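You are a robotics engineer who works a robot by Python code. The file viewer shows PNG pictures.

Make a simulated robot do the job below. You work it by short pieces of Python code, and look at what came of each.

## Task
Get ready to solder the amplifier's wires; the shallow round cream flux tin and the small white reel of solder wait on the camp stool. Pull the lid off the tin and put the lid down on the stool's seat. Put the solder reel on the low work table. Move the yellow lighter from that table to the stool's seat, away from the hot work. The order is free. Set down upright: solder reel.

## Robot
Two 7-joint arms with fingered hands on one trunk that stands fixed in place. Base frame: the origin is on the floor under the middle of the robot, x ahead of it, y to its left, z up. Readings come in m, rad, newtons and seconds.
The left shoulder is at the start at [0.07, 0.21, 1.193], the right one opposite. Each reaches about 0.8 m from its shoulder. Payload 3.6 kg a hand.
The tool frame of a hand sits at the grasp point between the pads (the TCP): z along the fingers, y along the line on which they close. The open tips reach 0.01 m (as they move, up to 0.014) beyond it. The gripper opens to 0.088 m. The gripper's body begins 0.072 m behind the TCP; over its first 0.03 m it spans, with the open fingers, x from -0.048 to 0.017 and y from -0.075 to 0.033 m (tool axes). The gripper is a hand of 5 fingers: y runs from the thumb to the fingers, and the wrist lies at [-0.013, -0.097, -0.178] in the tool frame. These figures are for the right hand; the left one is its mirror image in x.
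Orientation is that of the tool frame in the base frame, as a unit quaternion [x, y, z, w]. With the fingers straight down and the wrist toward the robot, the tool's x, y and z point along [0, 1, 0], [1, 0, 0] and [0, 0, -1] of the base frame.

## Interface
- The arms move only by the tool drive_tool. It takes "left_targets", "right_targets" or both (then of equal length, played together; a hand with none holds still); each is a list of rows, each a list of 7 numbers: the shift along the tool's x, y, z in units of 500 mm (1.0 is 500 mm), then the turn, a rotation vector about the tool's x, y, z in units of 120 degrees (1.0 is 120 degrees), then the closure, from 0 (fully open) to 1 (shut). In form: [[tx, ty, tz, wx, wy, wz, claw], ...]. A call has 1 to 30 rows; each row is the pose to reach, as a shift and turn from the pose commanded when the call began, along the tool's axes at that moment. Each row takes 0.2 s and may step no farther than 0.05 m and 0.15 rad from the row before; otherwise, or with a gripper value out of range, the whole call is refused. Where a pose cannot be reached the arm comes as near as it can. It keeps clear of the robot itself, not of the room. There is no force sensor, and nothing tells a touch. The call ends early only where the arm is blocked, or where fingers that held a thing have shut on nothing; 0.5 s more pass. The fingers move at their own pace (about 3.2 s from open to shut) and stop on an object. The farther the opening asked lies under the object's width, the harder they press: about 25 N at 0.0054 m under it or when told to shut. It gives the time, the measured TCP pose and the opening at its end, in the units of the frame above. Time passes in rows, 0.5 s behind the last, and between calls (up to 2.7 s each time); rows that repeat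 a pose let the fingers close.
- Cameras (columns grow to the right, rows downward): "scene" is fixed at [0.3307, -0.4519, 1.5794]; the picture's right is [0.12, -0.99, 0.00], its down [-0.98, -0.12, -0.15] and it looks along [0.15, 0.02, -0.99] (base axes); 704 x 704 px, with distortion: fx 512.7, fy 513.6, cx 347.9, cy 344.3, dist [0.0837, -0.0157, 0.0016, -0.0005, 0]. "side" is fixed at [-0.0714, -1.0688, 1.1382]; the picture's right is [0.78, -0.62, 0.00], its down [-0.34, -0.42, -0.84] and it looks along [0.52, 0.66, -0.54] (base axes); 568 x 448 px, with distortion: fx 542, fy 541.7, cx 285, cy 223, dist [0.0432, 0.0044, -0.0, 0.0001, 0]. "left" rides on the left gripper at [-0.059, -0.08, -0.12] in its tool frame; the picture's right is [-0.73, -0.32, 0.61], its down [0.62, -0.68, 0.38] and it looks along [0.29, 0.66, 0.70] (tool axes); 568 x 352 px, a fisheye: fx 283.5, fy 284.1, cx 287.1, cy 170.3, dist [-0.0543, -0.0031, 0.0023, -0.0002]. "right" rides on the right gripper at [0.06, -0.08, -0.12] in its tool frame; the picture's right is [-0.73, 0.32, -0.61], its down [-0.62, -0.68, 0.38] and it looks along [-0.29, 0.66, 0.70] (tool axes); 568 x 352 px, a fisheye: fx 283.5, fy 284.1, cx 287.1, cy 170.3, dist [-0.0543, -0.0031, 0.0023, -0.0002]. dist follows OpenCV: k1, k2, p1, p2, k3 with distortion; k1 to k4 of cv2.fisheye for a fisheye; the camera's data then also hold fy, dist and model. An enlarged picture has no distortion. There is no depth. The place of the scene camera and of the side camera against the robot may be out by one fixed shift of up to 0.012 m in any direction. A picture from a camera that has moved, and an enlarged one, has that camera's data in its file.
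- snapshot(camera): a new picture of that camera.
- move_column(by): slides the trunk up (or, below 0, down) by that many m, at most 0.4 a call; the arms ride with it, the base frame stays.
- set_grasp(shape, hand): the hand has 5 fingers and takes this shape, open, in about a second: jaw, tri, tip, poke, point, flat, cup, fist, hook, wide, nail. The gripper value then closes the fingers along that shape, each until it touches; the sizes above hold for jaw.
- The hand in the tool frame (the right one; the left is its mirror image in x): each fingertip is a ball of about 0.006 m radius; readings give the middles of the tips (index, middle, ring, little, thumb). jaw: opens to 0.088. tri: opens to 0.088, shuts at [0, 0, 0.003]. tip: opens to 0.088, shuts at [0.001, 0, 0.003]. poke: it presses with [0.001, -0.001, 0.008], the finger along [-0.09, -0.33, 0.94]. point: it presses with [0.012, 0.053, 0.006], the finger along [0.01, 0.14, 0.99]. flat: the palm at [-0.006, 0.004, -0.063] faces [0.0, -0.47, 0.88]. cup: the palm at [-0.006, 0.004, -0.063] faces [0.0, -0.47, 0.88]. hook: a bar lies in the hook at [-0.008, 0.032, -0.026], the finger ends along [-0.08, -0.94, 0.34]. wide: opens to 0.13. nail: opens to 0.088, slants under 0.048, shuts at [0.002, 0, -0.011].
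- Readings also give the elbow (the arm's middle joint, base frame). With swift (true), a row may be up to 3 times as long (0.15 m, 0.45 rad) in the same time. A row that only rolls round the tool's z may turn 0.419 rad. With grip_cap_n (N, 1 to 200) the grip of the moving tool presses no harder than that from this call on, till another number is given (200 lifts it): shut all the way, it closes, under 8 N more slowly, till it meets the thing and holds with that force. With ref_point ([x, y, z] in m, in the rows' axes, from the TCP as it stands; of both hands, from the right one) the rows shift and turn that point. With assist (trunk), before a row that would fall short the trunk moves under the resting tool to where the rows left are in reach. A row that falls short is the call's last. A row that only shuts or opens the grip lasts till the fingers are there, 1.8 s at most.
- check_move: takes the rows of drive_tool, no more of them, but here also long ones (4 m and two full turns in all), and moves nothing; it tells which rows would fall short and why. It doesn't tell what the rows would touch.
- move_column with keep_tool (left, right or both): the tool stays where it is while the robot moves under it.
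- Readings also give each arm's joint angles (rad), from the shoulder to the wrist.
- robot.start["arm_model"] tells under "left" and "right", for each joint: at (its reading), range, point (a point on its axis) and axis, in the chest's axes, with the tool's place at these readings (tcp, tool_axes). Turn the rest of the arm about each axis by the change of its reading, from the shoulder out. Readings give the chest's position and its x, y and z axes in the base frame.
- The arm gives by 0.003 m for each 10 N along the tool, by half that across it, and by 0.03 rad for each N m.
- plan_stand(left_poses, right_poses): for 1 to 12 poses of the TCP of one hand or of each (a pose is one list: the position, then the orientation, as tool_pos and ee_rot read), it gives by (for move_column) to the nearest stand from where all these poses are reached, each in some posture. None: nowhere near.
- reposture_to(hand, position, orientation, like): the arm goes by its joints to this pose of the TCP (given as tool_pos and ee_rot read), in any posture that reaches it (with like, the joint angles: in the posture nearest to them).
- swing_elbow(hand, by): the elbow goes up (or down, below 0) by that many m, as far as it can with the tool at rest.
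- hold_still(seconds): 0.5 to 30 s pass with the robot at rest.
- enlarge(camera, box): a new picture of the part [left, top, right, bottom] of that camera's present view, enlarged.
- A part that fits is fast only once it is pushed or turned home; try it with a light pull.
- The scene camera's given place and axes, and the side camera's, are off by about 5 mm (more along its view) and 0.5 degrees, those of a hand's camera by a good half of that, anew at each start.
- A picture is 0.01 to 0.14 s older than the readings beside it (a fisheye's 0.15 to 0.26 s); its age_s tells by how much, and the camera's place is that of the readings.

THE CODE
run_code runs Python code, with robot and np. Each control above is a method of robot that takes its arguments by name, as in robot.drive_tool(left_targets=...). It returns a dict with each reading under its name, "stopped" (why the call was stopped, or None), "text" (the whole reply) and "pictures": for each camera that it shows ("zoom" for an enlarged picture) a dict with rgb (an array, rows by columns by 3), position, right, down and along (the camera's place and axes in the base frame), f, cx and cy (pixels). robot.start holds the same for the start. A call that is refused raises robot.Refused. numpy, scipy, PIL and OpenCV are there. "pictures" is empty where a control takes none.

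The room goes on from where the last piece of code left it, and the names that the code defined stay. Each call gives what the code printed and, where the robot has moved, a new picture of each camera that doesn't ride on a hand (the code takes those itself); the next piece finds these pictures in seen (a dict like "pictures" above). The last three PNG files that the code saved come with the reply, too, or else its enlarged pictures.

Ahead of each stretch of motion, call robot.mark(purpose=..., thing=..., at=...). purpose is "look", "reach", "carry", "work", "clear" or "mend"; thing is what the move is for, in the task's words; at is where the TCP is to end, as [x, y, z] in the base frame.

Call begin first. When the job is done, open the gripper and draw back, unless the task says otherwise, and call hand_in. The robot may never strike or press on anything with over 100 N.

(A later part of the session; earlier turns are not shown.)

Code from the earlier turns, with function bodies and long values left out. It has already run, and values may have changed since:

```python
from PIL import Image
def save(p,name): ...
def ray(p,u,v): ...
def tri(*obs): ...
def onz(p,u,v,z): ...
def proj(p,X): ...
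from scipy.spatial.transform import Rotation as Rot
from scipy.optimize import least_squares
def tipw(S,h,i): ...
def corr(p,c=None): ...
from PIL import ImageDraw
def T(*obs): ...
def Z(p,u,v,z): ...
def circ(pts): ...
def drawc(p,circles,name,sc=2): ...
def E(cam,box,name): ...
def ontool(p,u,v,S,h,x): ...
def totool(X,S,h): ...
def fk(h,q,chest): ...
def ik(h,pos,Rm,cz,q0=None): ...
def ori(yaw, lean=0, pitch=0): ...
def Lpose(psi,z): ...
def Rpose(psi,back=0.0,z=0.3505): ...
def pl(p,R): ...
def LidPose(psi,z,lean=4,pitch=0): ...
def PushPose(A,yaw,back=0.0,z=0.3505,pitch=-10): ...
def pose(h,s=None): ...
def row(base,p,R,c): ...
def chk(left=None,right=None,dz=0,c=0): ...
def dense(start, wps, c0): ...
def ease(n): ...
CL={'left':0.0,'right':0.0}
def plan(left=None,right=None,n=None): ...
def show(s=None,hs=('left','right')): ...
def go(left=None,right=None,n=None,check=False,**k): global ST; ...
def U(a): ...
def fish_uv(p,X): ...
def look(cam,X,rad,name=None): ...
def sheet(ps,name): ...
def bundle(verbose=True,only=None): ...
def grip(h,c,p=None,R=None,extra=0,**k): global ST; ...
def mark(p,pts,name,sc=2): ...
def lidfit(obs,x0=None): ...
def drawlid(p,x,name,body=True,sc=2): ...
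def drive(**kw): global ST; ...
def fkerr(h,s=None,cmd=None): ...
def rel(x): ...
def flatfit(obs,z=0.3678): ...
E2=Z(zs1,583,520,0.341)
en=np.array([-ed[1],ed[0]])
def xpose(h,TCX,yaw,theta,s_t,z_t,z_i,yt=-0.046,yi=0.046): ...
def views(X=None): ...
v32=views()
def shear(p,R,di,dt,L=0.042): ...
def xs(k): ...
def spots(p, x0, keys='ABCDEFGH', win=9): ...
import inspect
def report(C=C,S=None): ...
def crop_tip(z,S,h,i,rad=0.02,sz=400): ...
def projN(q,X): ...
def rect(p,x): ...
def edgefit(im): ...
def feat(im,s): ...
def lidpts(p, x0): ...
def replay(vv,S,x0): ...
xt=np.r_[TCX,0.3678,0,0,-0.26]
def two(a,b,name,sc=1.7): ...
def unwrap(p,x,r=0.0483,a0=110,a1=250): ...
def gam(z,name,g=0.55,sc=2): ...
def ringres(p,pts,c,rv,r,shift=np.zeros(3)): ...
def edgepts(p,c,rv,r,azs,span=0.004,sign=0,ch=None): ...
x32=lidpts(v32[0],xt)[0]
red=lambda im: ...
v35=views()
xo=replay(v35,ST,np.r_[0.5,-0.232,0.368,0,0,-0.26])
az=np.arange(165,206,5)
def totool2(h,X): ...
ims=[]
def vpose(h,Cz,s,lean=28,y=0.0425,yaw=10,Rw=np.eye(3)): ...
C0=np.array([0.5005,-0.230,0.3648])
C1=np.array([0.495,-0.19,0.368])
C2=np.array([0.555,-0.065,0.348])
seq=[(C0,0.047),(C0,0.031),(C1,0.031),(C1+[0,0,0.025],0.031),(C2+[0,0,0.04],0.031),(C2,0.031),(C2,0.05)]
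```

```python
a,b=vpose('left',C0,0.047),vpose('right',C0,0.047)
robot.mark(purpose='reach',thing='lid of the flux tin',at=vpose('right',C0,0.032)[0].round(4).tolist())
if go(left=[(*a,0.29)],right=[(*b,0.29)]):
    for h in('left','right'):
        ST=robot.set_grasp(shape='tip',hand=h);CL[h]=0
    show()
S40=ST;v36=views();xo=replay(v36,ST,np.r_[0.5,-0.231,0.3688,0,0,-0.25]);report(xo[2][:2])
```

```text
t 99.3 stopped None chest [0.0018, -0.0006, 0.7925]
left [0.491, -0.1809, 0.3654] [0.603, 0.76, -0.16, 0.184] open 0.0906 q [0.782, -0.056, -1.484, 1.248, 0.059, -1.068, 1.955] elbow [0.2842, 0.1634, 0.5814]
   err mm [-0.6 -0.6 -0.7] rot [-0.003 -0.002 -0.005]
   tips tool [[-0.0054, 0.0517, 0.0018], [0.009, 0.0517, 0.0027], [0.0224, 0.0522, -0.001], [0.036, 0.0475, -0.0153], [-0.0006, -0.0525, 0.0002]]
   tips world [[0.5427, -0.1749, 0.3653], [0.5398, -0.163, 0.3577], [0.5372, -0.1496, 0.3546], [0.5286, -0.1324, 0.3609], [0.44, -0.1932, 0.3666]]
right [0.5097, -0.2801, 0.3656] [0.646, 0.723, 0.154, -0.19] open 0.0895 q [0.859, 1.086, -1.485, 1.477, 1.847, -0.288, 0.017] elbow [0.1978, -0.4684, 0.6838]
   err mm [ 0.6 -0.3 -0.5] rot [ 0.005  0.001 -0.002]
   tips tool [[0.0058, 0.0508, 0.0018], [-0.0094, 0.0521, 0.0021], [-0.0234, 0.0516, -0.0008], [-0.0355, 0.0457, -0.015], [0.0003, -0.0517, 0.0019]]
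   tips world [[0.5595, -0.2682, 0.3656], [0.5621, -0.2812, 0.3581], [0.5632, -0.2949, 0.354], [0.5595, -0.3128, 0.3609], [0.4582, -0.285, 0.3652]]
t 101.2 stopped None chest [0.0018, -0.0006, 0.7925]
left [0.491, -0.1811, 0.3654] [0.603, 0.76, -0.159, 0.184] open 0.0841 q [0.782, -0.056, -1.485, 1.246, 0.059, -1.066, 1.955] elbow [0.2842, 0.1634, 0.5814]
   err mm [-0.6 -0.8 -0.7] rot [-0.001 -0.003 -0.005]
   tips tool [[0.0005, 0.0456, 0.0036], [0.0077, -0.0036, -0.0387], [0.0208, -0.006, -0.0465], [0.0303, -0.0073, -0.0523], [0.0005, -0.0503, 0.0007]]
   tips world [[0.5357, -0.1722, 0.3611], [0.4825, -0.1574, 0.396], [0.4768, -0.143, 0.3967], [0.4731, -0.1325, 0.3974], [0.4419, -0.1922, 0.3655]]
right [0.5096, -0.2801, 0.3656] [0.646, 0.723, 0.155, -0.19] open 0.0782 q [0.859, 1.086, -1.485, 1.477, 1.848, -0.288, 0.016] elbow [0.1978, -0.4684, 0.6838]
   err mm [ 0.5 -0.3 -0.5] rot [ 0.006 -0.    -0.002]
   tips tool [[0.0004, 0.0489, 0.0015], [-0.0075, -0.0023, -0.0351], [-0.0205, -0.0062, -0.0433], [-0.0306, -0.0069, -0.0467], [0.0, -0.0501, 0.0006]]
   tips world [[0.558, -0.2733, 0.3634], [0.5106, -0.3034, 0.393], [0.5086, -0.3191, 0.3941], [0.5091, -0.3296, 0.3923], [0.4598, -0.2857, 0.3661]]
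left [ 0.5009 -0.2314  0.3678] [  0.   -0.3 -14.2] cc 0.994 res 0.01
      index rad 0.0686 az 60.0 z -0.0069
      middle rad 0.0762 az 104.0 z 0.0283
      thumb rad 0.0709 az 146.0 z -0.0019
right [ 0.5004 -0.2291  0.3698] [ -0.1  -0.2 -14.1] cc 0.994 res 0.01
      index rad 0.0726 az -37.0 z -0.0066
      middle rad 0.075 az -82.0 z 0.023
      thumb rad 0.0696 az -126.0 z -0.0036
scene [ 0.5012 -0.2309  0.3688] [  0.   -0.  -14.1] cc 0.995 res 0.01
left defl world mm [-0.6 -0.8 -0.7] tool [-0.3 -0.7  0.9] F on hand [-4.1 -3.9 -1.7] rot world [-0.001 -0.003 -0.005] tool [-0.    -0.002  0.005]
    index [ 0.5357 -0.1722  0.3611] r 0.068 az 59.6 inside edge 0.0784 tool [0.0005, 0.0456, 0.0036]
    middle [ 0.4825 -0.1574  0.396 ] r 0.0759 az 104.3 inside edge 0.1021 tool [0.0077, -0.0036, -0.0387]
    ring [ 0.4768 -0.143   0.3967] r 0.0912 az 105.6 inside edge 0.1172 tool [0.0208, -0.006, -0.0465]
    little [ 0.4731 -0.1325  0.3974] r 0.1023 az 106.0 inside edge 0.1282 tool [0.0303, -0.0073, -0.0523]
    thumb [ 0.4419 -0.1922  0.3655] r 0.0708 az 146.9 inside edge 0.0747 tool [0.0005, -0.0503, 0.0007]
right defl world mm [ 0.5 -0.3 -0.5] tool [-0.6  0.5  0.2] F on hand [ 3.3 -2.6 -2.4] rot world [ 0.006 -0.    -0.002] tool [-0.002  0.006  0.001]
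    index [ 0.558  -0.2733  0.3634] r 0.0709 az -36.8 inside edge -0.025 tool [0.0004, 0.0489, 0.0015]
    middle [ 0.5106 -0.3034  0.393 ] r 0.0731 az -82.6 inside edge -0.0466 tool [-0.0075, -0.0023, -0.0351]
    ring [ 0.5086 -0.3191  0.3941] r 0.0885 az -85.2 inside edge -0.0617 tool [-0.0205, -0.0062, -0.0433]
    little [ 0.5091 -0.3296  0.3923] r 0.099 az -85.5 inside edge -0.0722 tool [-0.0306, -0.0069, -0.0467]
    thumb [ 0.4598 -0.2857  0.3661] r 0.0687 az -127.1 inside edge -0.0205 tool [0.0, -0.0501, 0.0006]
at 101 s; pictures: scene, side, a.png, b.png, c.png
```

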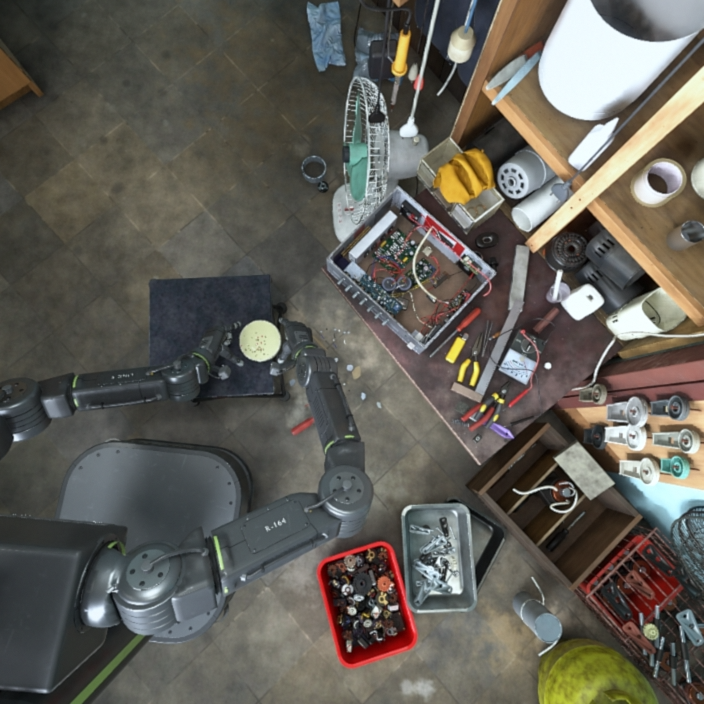

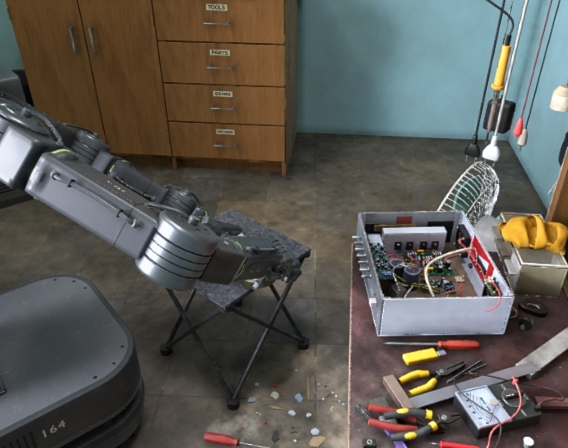

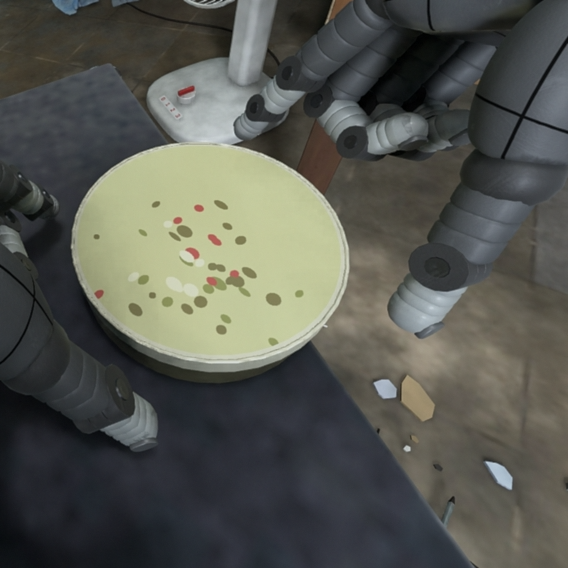

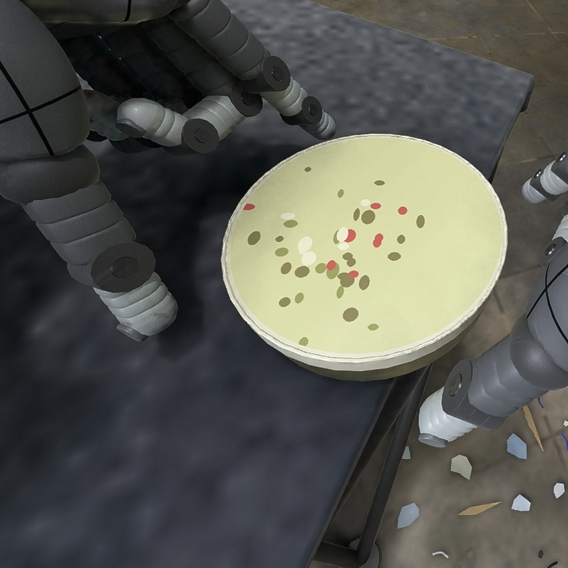

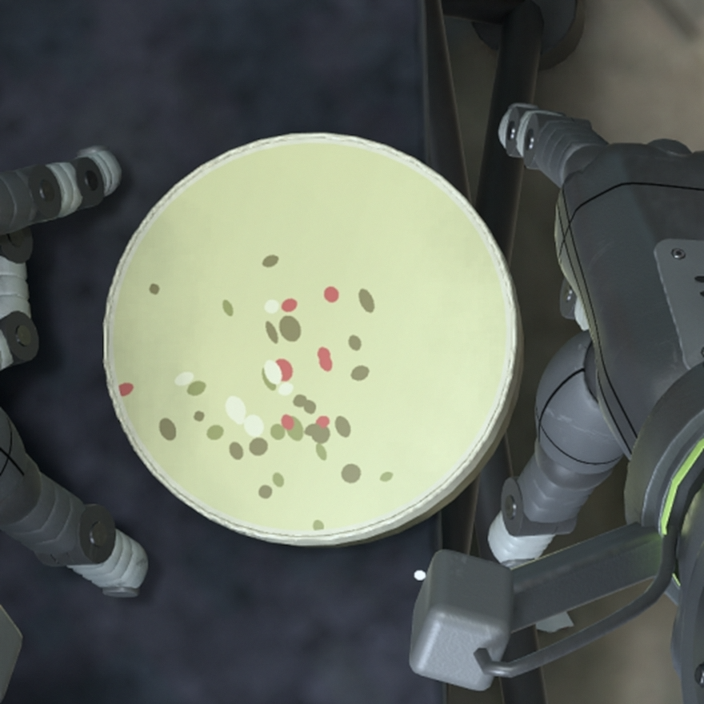

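```python
OFF={'left':np.array([0,-0.0008,0.0]),'right':np.array([0,0.0008,0.001])}
def vpose(h,Cz,s,lean=28,yaw=10,pit=-0.5):
    sg=1 if h=='right' else -1
    R=ori(yaw,sg*lean,pit)
    return np.array(Cz)+OFF[h]-sg*U(yaw+90)*s-R@np.array([0,-0.0005,0.0027]),R
C0=np.array([0.5006,-0.2303,0.3650])
robot.mark(purpose='reach',thing='lid of the flux tin',at=vpose('right',C0,0.0345)[0].round(4).tolist())
ss=[(0.046,0.12),(0.042,0.17),(0.038,0.17),(0.0355,0.17),(0.0345,0.17)]
drive(left=[(*vpose('left',C0,s),c) for s,c in ss],right=[(*vpose('right',C0,s),c) for s,c in ss])
S41=ST;v37=views();xo=replay(v37,ST,np.r_[0.5,-0.231,0.3688,0,0,-0.25]);report(xo[2][:2])
```

```text
t 103.1 stopped None chest [0.0018, -0.0006, 0.7925]
left [0.4958, -0.1942, 0.366] [0.623, 0.744, -0.152, 0.187] open 0.0232 q [0.791, -0.098, -1.492, 1.182, 0.051, -1.016, 1.925] elbow [0.2872, 0.1482, 0.5816]
   err mm [ 0.9  1.6 -1.4] rot [0.002 0.002 0.004]
   tips tool [[0.0002, 0.0182, 0.0032], [0.007, -0.0032, -0.0465], [0.0208, -0.0062, -0.0518], [0.0301, -0.0073, -0.0576], [0.0016, -0.016, 0.0025]]
   tips world [[0.514, -0.1923, 0.3632], [0.4874, -0.1673, 0.4038], [0.4819, -0.1534, 0.402], [0.4789, -0.1428, 0.4028], [0.48, -0.1968, 0.3629]]
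right [0.5076, -0.2687, 0.3691] [0.622, 0.744, 0.159, -0.186] open 0.0741 q [0.831, 1.077, -1.445, 1.489, 1.878, -0.298, -0.073] elbow [0.1995, -0.4668, 0.6822]
   err mm [ 0.3 -4.1  0.7] rot [0.005 0.004 0.002]
   tips tool [[-0.0009, 0.0453, 0.0026], [-0.0079, -0.0028, -0.0395], [-0.0212, -0.0064, -0.0461], [-0.0309, -0.0062, -0.0515], [-0.0025, -0.0445, 0.002]]
   tips world [[0.5521, -0.2603, 0.3666], [0.5092, -0.2945, 0.4001], [0.5083, -0.3098, 0.3996], [0.5104, -0.3206, 0.3997], [0.464, -0.2778, 0.3659]]
left [ 0.5007 -0.2386  0.3722] [  3.1   0.4 -16.8] cc 0.973 res 0.06
      index rad 0.0477 az 74.0 z -0.0115
      middle rad 0.0741 az 100.0 z 0.0277
      thumb rad 0.0462 az 117.0 z -0.0115
right [ 0.5018 -0.2374  0.3718] [  3.4   0.1 -16.8] cc 0.939 res 0.66
      index rad 0.0554 az -25.0 z -0.0042
      middle rad 0.0559 az -82.0 z 0.0316
      thumb rad 0.0555 az -133.0 z -0.0033
scene [ 0.5022 -0.2391  0.369 ] [  1.8   0.3 -15.6] cc 0.85 res 0.42
left defl world mm [ 0.9  1.6 -1.4] tool [1.9 1.2 0.6] F on hand [ 6.1 11.5 -7.6] rot world [0.002 0.002 0.004] tool [-0.     0.002 -0.004]
    index [ 0.514  -0.1923  0.3632] r 0.0483 az 75.9 inside edge 0.0623 tool [0.0002, 0.0182, 0.0032]
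    middle [ 0.4874 -0.1673  0.4038] r 0.0733 az 101.6 inside edge 0.0915 tool [0.007, -0.0032, -0.0465]
    ring [ 0.4819 -0.1534  0.402 ] r 0.0881 az 103.3 inside edge 0.1061 tool [0.0208, -0.0062, -0.0518]
    little [ 0.4789 -0.1428  0.4028] r 0.0991 az 103.6 inside edge 0.117 tool [0.0301, -0.0073, -0.0576]
    thumb [ 0.48   -0.1968  0.3629] r 0.0478 az 117.6 inside edge 0.0637 tool [0.0016, -0.016, 0.0025]
right defl world mm [ 0.3 -4.1  0.7] tool [-3.2 -0.4 -2.5] F on hand [  1.5 -23.1  -2.7] rot world [0.005 0.004 0.002] tool [ 0.004  0.006 -0.   ]
    index [ 0.5521 -0.2603  0.3666] r 0.0543 az -23.0 inside edge -0.0112 tool [-0.0009, 0.0453, 0.0026]
    middle [ 0.5092 -0.2945  0.4001] r 0.0558 az -82.8 inside edge -0.0376 tool [-0.0079, -0.0028, -0.0395]
    ring [ 0.5083 -0.3098  0.3996] r 0.0709 az -85.1 inside edge -0.0524 tool [-0.0212, -0.0064, -0.0461]
    little [ 0.5104 -0.3206  0.3997] r 0.082 az -84.2 inside edge -0.0635 tool [-0.0309, -0.0062, -0.0515]
    thumb [ 0.464  -0.2778  0.3659] r 0.0543 az -134.6 inside edge -0.0134 tool [-0.0025, -0.0445, 0.002]
at 103 s; pictures: scene, side, a.png, b.png, c.png
```

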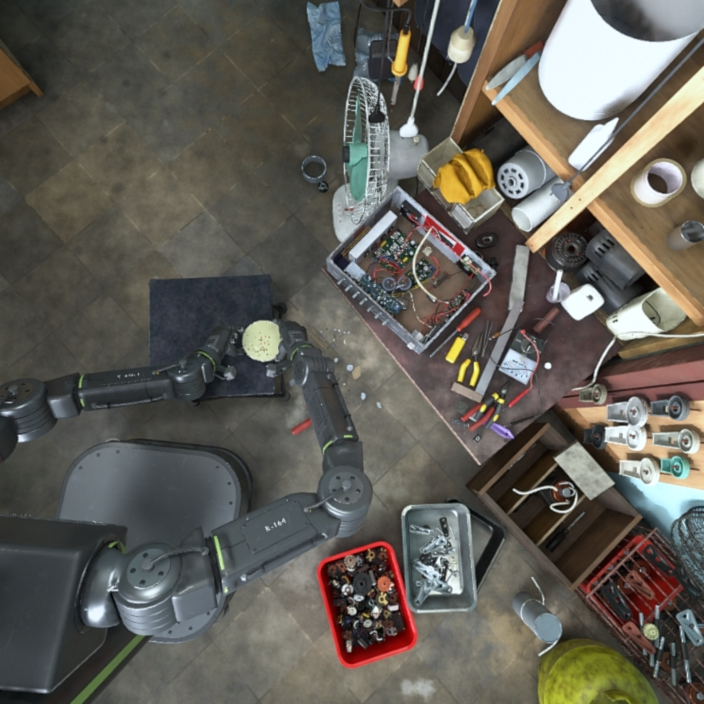

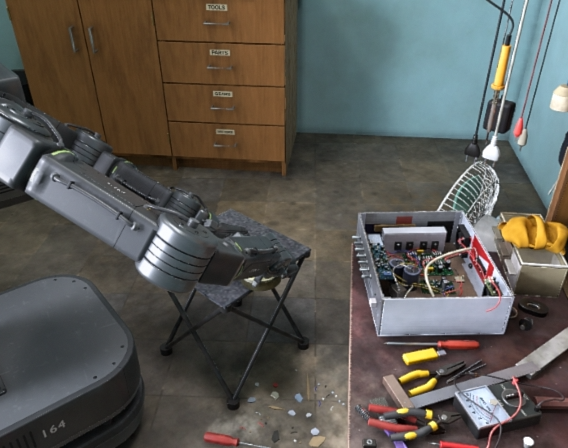

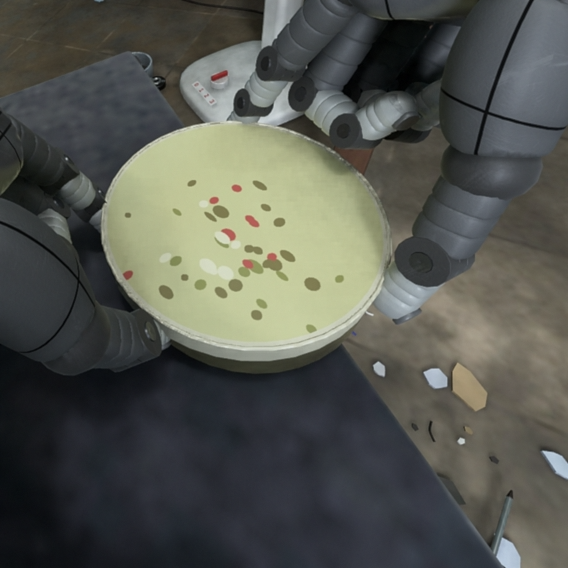

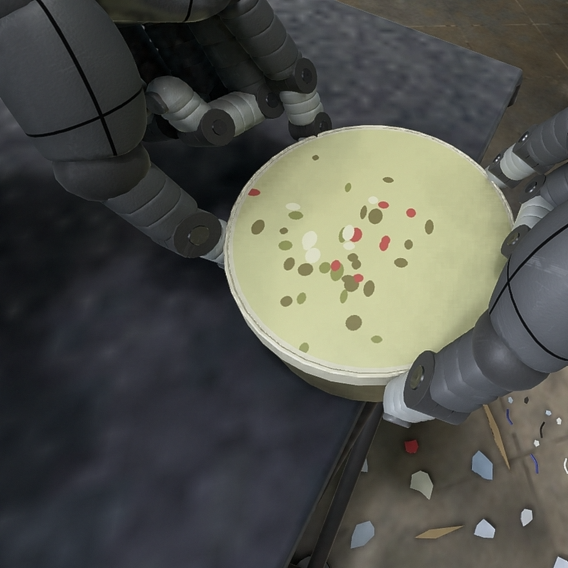

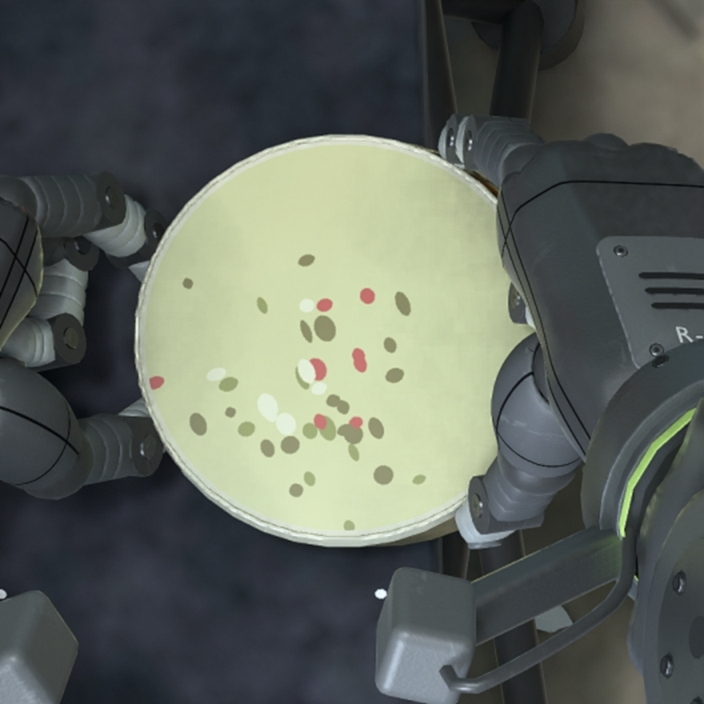

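```python
print(ST['text'])
xL,xR_=xo[0],xo[1]
Image.fromarray(np.vstack([unwrap(v37[0],xL,0.0478,120,260),unwrap(v37[1],np.r_[xR_[:3],xL[3:]],0.0478,130,270),unwrap(v36[0],lidpts(v36[0],np.r_[0.5,-0.231,0.3688,0,0,-0.25])[0],0.0478,120,260),unwrap(v36[1],lidpts(v36[1],np.r_[0.5,-0.231,0.3688,0,0,-0.25])[0],0.0478,130,270)])).save('a.png')
zb=look('right',np.array([0.485,-0.2,0.36]),0.04);gam(zb,'b.png')
za=look('left',np.array([0.475,-0.21,0.36]),0.04);gam(za,'c.png')
s_=robot.snapshot(camera='scene');print({k:v for k,v in s_.items() if k not in('pictures',)})
```

```text
clock: 103.1
left_tool_pos: [0.4958, -0.1942, 0.366]
left_ee_rot: [0.623, 0.744, -0.152, 0.187]
left_opening: 0.0232
left_shape: tip
left_fingertips: [[0.0002, 0.0182, 0.0032], [0.007, -0.0032, -0.0465], [0.0208, -0.0062, -0.0518], [0.0301, -0.0073, -0.0576], [0.0016, -0.016, 0.0025]]
left_joint angles: [0.791, -0.098, -1.492, 1.182, 0.051, -1.016, 1.925]
left_elbow: [0.2872, 0.1482, 0.5816]
right_tool_pos: [0.5076, -0.2687, 0.3691]
right_ee_rot: [0.622, 0.744, 0.159, -0.186]
right_opening: 0.0741
right_shape: tip
right_fingertips: [[-0.0009, 0.0453, 0.0026], [-0.0079, -0.0028, -0.0395], [-0.0212, -0.0064, -0.0461], [-0.0309, -0.0062, -0.0515], [-0.0025, -0.0445, 0.002]]
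right_joint angles: [0.831, 1.077, -1.445, 1.489, 1.878, -0.298, -0.073]
right_elbow: [0.1995, -0.4668, 0.6822]
left joints allow a turn about the tool's z of: [2.094, -0.524]
right joints allow a turn about the tool's z of: [0.0, 0.0]
trunk travel left (down, up): [-0.328, 0.612]
chest position: [0.0018, -0.0006, 0.7925]
chest axes: [[1.0, 0.0, -0.0026], [0.0, 1.0, 0.0018], [0.0026, -0.0018, 1.0]]
{'stopped': None, 'text': 'taken', 'taken': ''}
at 103 s; pictures: a.png, b.png, c.png
```

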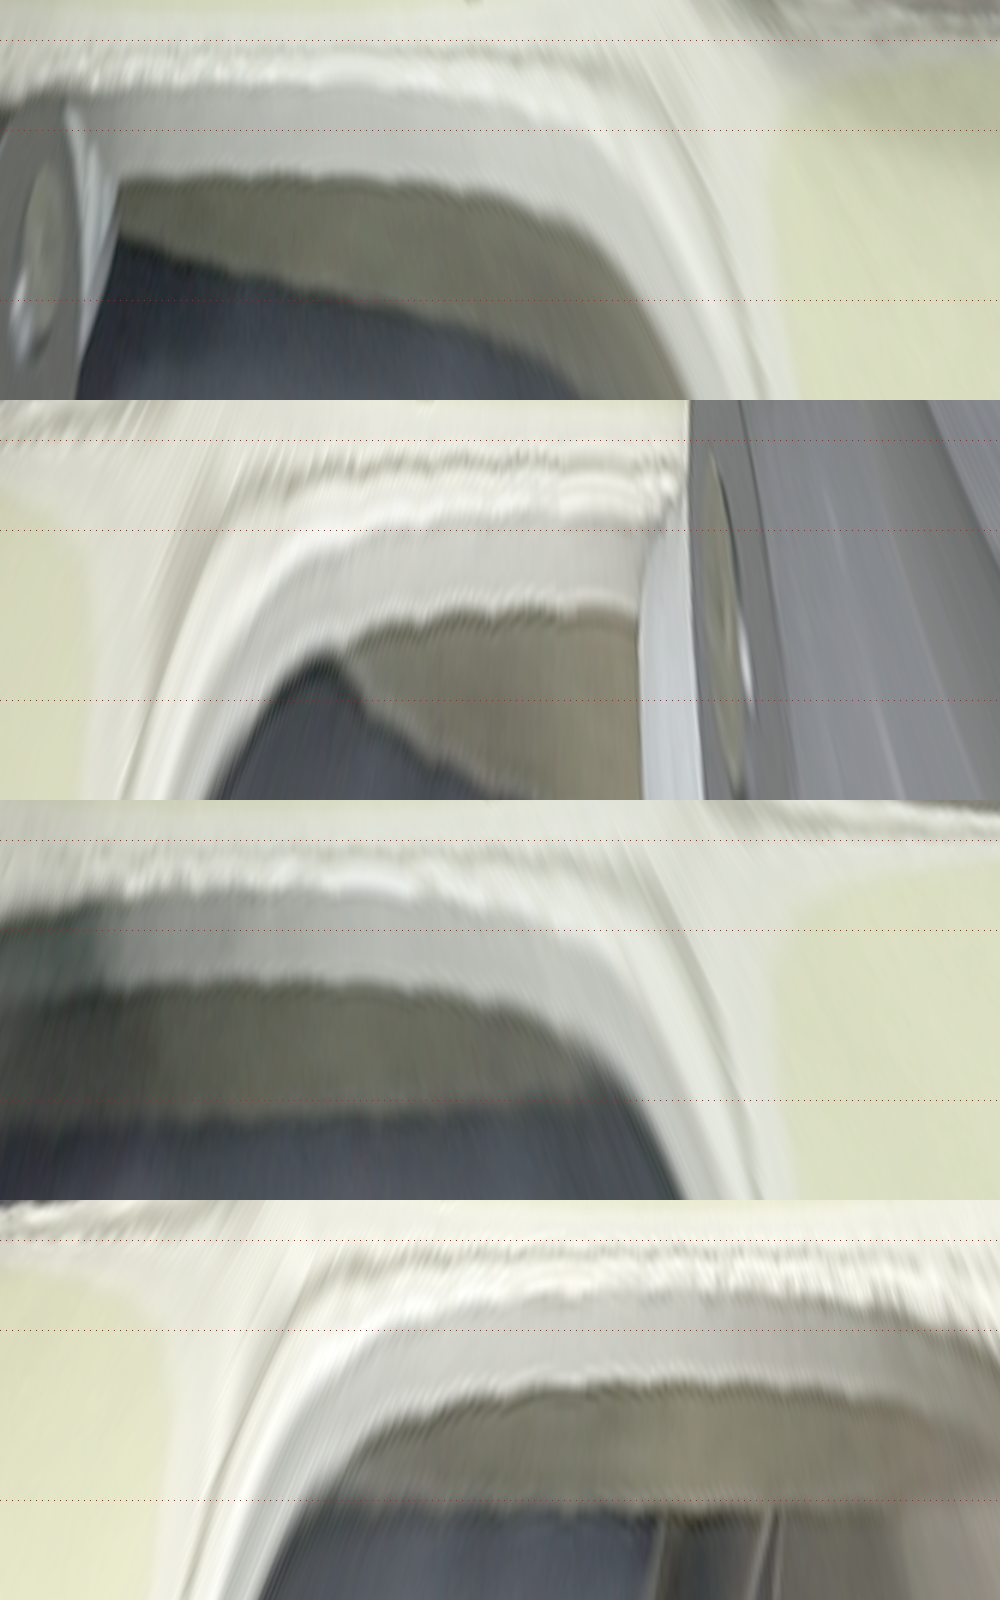

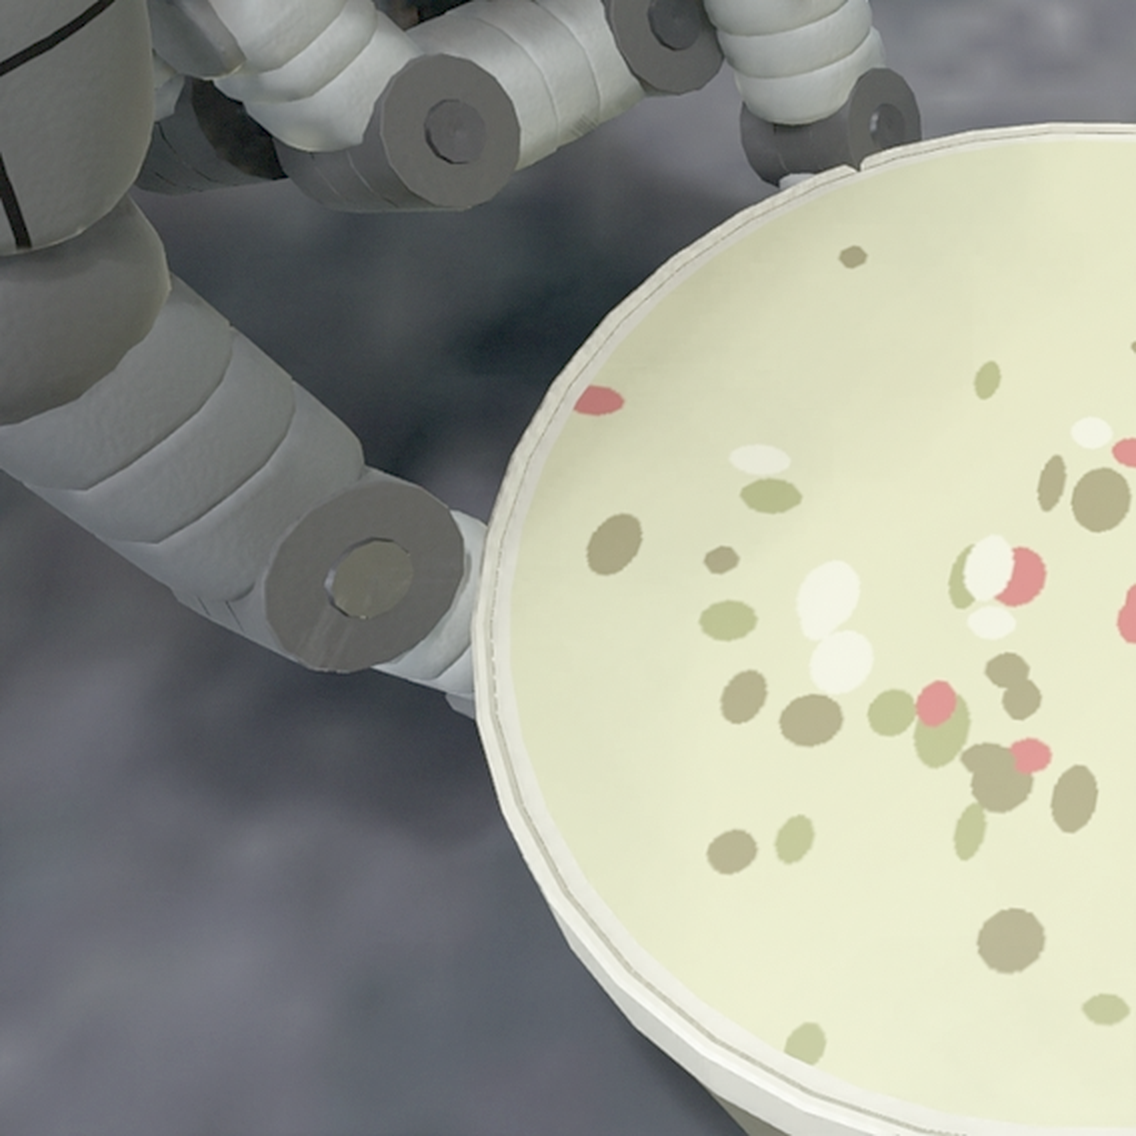

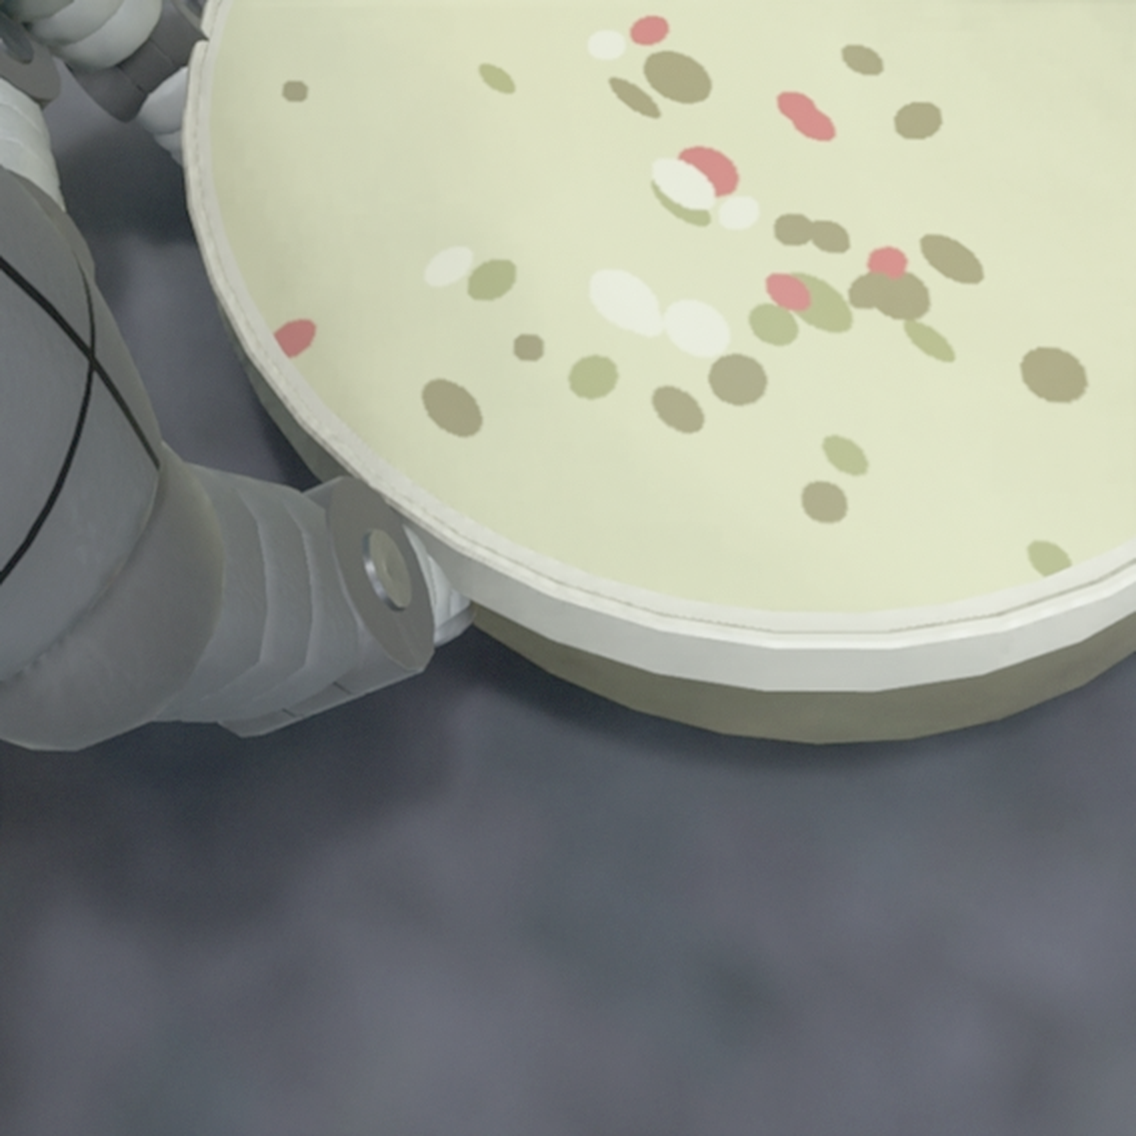

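```python
zc=look('side',np.array([0.5,-0.25,0.35]),0.075);gam(zc,'a.png',0.7)
zb=look('right',np.array([0.465,-0.255,0.355]),0.035);gam(zb,'b.png',0.7)
zs=look('scene',np.array([0.53,-0.27,0.365]),0.04);gam(zs,'c.png',0.8,1.4)
pl_=(np.array([(472,622),(520,657),(570,685),(625,708),(690,727),(755,738),(820,743),(900,740),(990,720),(1070,688),(1130,648)])+.5)/2-.5
print(circ([Z(za,u,v,0.3412) for u,v in pl_]))
s=least_squares(lambda y:[np.linalg.norm(Z(za,u,v,0.3412)[:2]-y)-0.048 for u,v in pl_],[0.5,-0.24]);print(s.x,np.abs(s.fun).max(),(s.x-E2[:2])@en[:2])
```

```text
(array([ 0.5001, -0.2408]), np.float64(0.0465))
[ 0.50165707 -0.24123217] 0.00025000176372368815 0.01619891593026769
at 103 s; pictures: a.png, b.png, c.png
```

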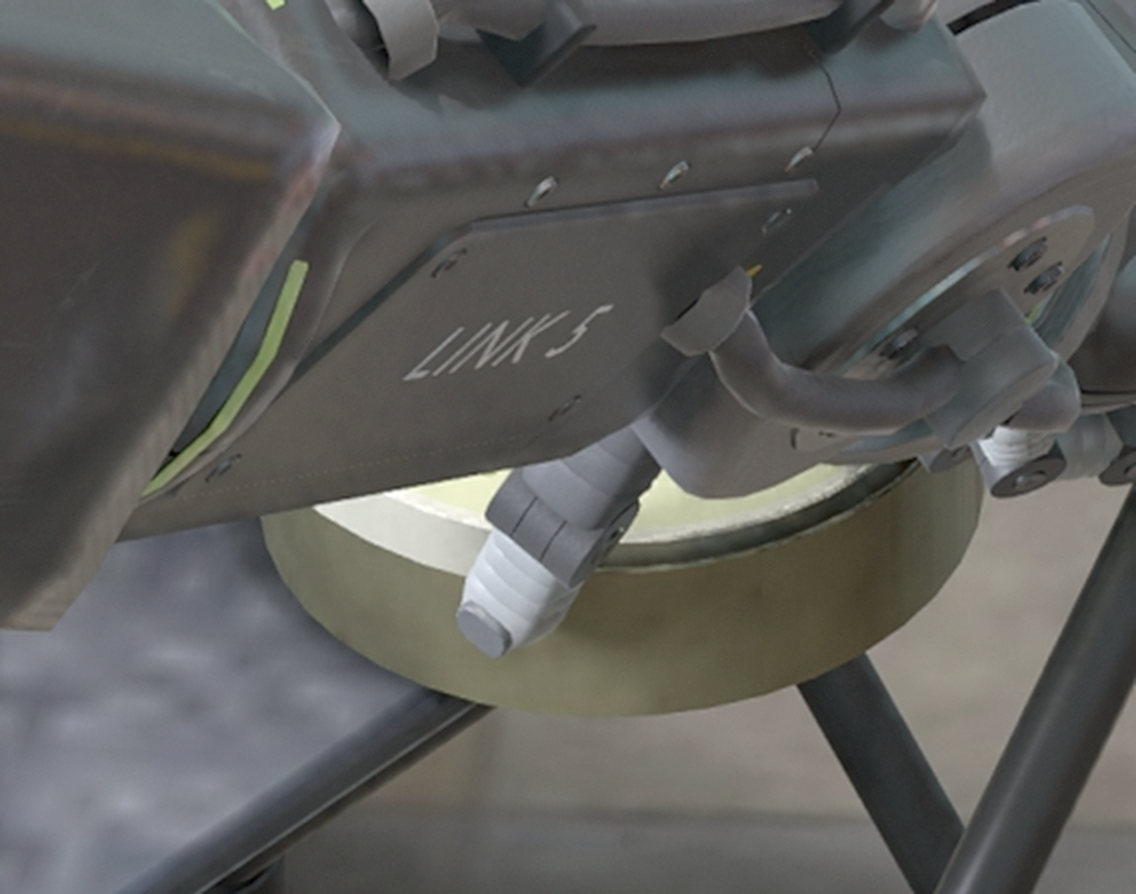

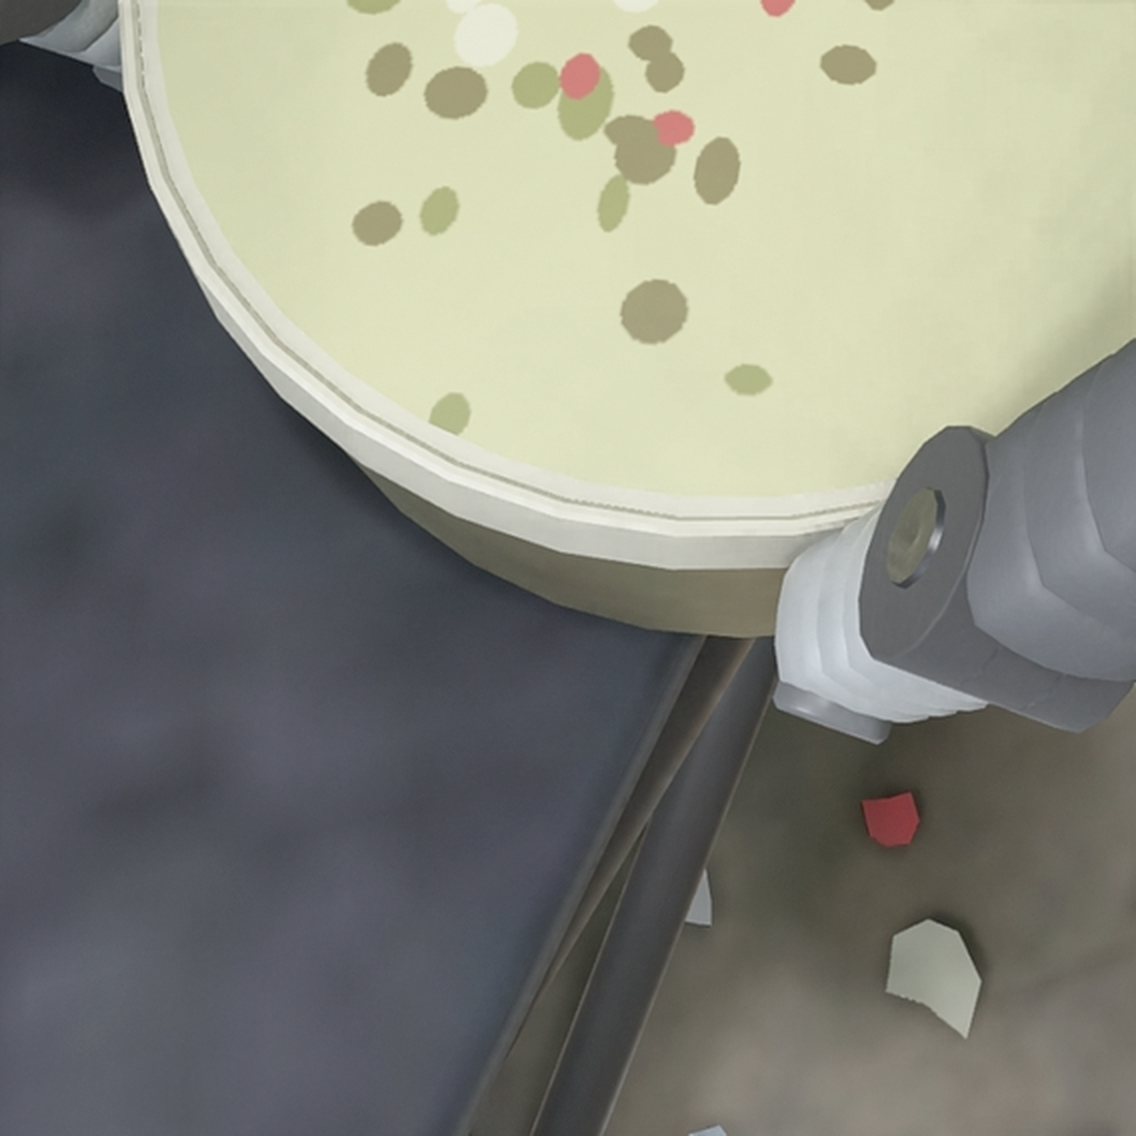

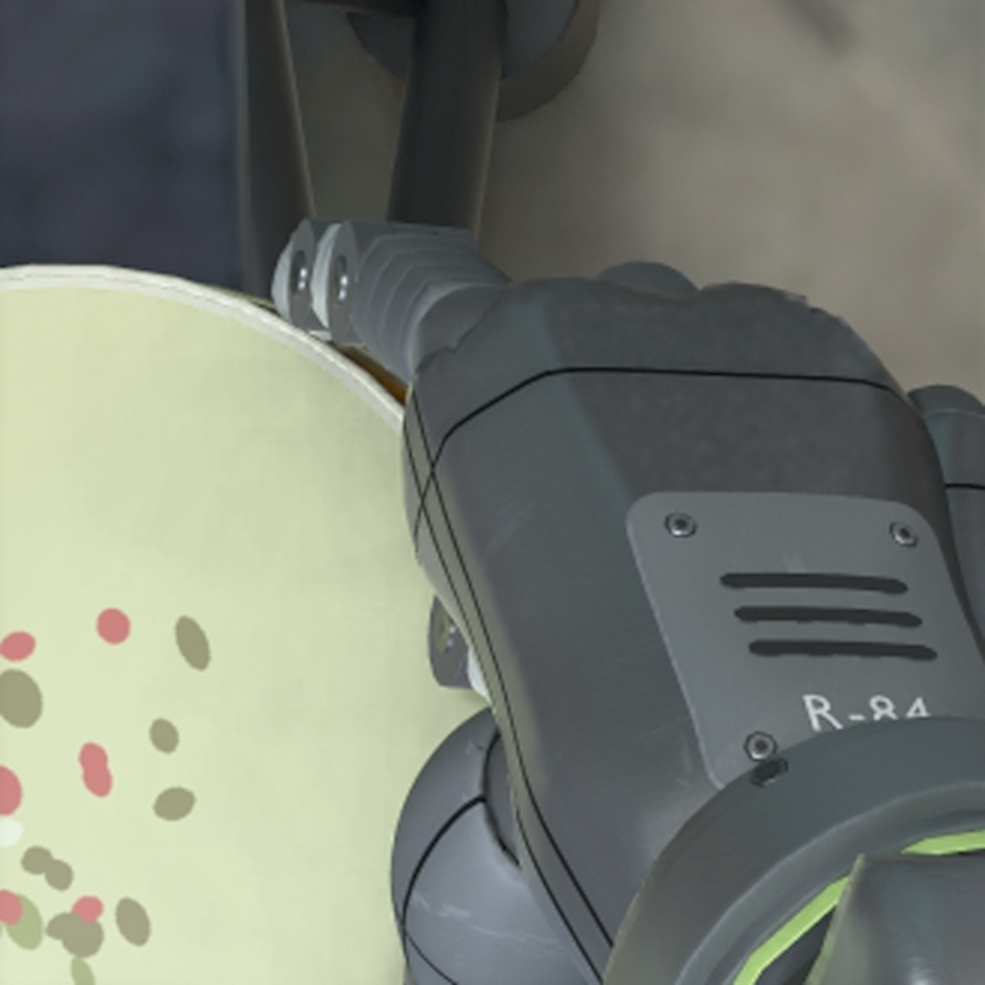

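```python
C1=np.array([0.4955,-0.1878,0.3638])
robot.mark(purpose='mend',thing='flux tin',at=vpose('right',C1,0.029)[0].round(4).tolist())
fs=[0.08,0.22,0.42,0.62,0.8,0.93,1];lc=[0,0,0.35,0.35,0.35,0.35,0.35];gs=[0.2,0.5,0.8,1,1,1,1]
Lr=[(*vpose('left',C0+(C1-C0)*f*[1,1,0],0.0345+(0.052-0.0345)*g),c) for f,g,c in zip(fs,gs,lc)]
Rr=[(*vpose('right',C0+(C1-C0)*f,0.0345+(0.029-0.0345)*g),0.10) for f,g in zip(fs,gs)]
drive(left=Lr,right=Rr)
S42=ST;TCX=C1[:2];v38=views();xo=replay(v38,ST,np.r_[0.495,-0.184,0.3688,0,0,-0.27]);report(xo[0][:2])
```

```text
t 104.8 stopped stopped in row 6 (left hand): the held thing left the tool; the commanded pose is now the measured one chest [0.0031, -0.0019, 0.7929]
left [0.4879, -0.142, 0.3665] [0.623, 0.743, -0.154, 0.189] open 0.0583 q [0.778, 0.091, -1.499, 1.408, 0.049, -1.052, 1.936] elbow [0.2893, 0.2078, 0.574]
   err mm [ 1.2 -5.9 -0.9] rot [-0.004  0.001  0.002]
   tips tool [[0.0002, 0.0341, 0.0034], [0.0066, -0.0034, -0.0394], [0.0214, -0.0056, -0.0473], [0.0307, -0.0061, -0.0521], [0.0001, -0.0359, 0.0028]]
   tips world [[0.5217, -0.1374, 0.3636], [0.48, -0.1186, 0.3981], [0.4749, -0.1024, 0.398], [0.4726, -0.0922, 0.3978], [0.4528, -0.1495, 0.3637]]
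right [0.5039, -0.2241, 0.3669] [0.621, 0.745, 0.162, -0.184] open 0.0729 q [0.984, 1.033, -1.679, 1.576, 1.475, -0.178, 0.422] elbow [0.22, -0.4609, 0.6896]
   err mm [ 2.7 -7.4 -0.3] rot [ 0.007 -0.003  0.003]
   tips tool [[0.0001, 0.0419, 0.0041], [-0.0079, -0.0028, -0.0395], [-0.0212, -0.0064, -0.0461], [-0.0309, -0.0062, -0.0515], [0.0006, -0.046, 0.0023]]
   tips world [[0.5448, -0.2147, 0.3639], [0.5053, -0.25, 0.3979], [0.5044, -0.2652, 0.3973], [0.5065, -0.2761, 0.3975], [0.4584, -0.2306, 0.3646]]
clock: 104.8
left_tool_pos: [0.4879, -0.142, 0.3665]
left_ee_rot: [0.623, 0.743, -0.154, 0.189]
left_opening: 0.0583
left_shape: tip
left_fingertips: [[0.0002, 0.0341, 0.0034], [0.0066, -0.0034, -0.0394], [0.0214, -0.0056, -0.0473], [0.0307, -0.0061, -0.0521], [0.0001, -0.0359, 0.0028]]
left_joint angles: [0.778, 0.091, -1.499, 1.408, 0.049, -1.052, 1.936]
left_elbow: [0.2893, 0.2078, 0.574]
right_tool_pos: [0.5039, -0.2241, 0.3669]
right_ee_rot: [0.621, 0.745, 0.162, -0.184]
right_opening: 0.0729
right_shape: tip
right_fingertips: [[0.0001, 0.0419, 0.0041], [-0.0079, -0.0028, -0.0395], [-0.0212, -0.0064, -0.0461], [-0.0309, -0.0062, -0.0515], [0.0006, -0.046, 0.0023]]
right_joint angles: [0.984, 1.033, -1.679, 1.576, 1.475, -0.178, 0.422]
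right_elbow: [0.22, -0.4609, 0.6896]
left joints allow a turn about the tool's z of: [2.443, -1.571]
right joints allow a turn about the tool's z of: [0.0, 0.0]
trunk travel left (down, up): [-0.329, 0.611]
chest position: [0.0031, -0.0019, 0.7929]
chest axes: [[1.0, 0.0, -0.0026], [0.0, 1.0, 0.0015], [0.0026, -0.0015, 1.0]]
stopped in row 6 (left hand): the held thing left the tool; the commanded pose is now the measured one
left [ 0.4916 -0.1905  0.3675] [ -0.1  -0.3 -13.5] cc 0.99 res 0.01
      index rad 0.0611 az 60.0 z -0.004
      middle rad 0.0728 az 99.0 z 0.0307
      thumb rad 0.0564 az 133.0 z -0.0035
right [ 0.4939 -0.1895  0.3675] [ -0.2  -0.2 -13.5] cc 0.99 res 0.02
      index rad 0.0568 az -26.0 z -0.0038
      middle rad 0.0617 az -79.0 z 0.0302
      thumb rad 0.0544 az -131.0 z -0.0029
scene [ 0.493  -0.1893  0.3687] [ -0.3   0.1 -13.3] cc 0.899 res 0.55
    index [ 0.5217 -0.1374  0.3636] r 0.0611 az 60.4 inside edge 0.1151 tool [0.0002, 0.0341, 0.0034]
    middle [ 0.48   -0.1186  0.3981] r 0.0729 az 99.1 inside edge 0.1408 tool [0.0066, -0.0034, -0.0394]
    ring [ 0.4749 -0.1024  0.398 ] r 0.0896 az 100.7 inside edge 0.1575 tool [0.0214, -0.0056, -0.0473]
    little [ 0.4726 -0.0922  0.3978] r 0.1001 az 100.9 inside edge 0.168 tool [0.0307, -0.0061, -0.0521]
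    thumb [ 0.4528 -0.1495  0.3637] r 0.0564 az 133.4 inside edge 0.1149 tool [0.0001, -0.0359, 0.0028]
    index [ 0.5448 -0.2147  0.3639] r 0.0585 az -24.4 inside edge 0.035 tool [0.0001, 0.0419, 0.0041]
    middle [ 0.5053 -0.25    0.3979] r 0.061 az -77.0 inside edge 0.007 tool [-0.0079, -0.0028, -0.0395]
    ring [ 0.5044 -0.2652  0.3973] r 0.0758 az -80.2 inside edge -0.0079 tool [-0.0212, -0.0064, -0.0461]
    little [ 0.5065 -0.2761  0.3975] r 0.0869 az -80.1 inside edge -0.019 tool [-0.0309, -0.0062, -0.0515]
    thumb [ 0.4584 -0.2306  0.3646] r 0.0521 az -129.6 inside edge 0.034 tool [0.0006, -0.046, 0.0023]
at 106 s; pictures: scene, side, a.png, b.png, c.png
```

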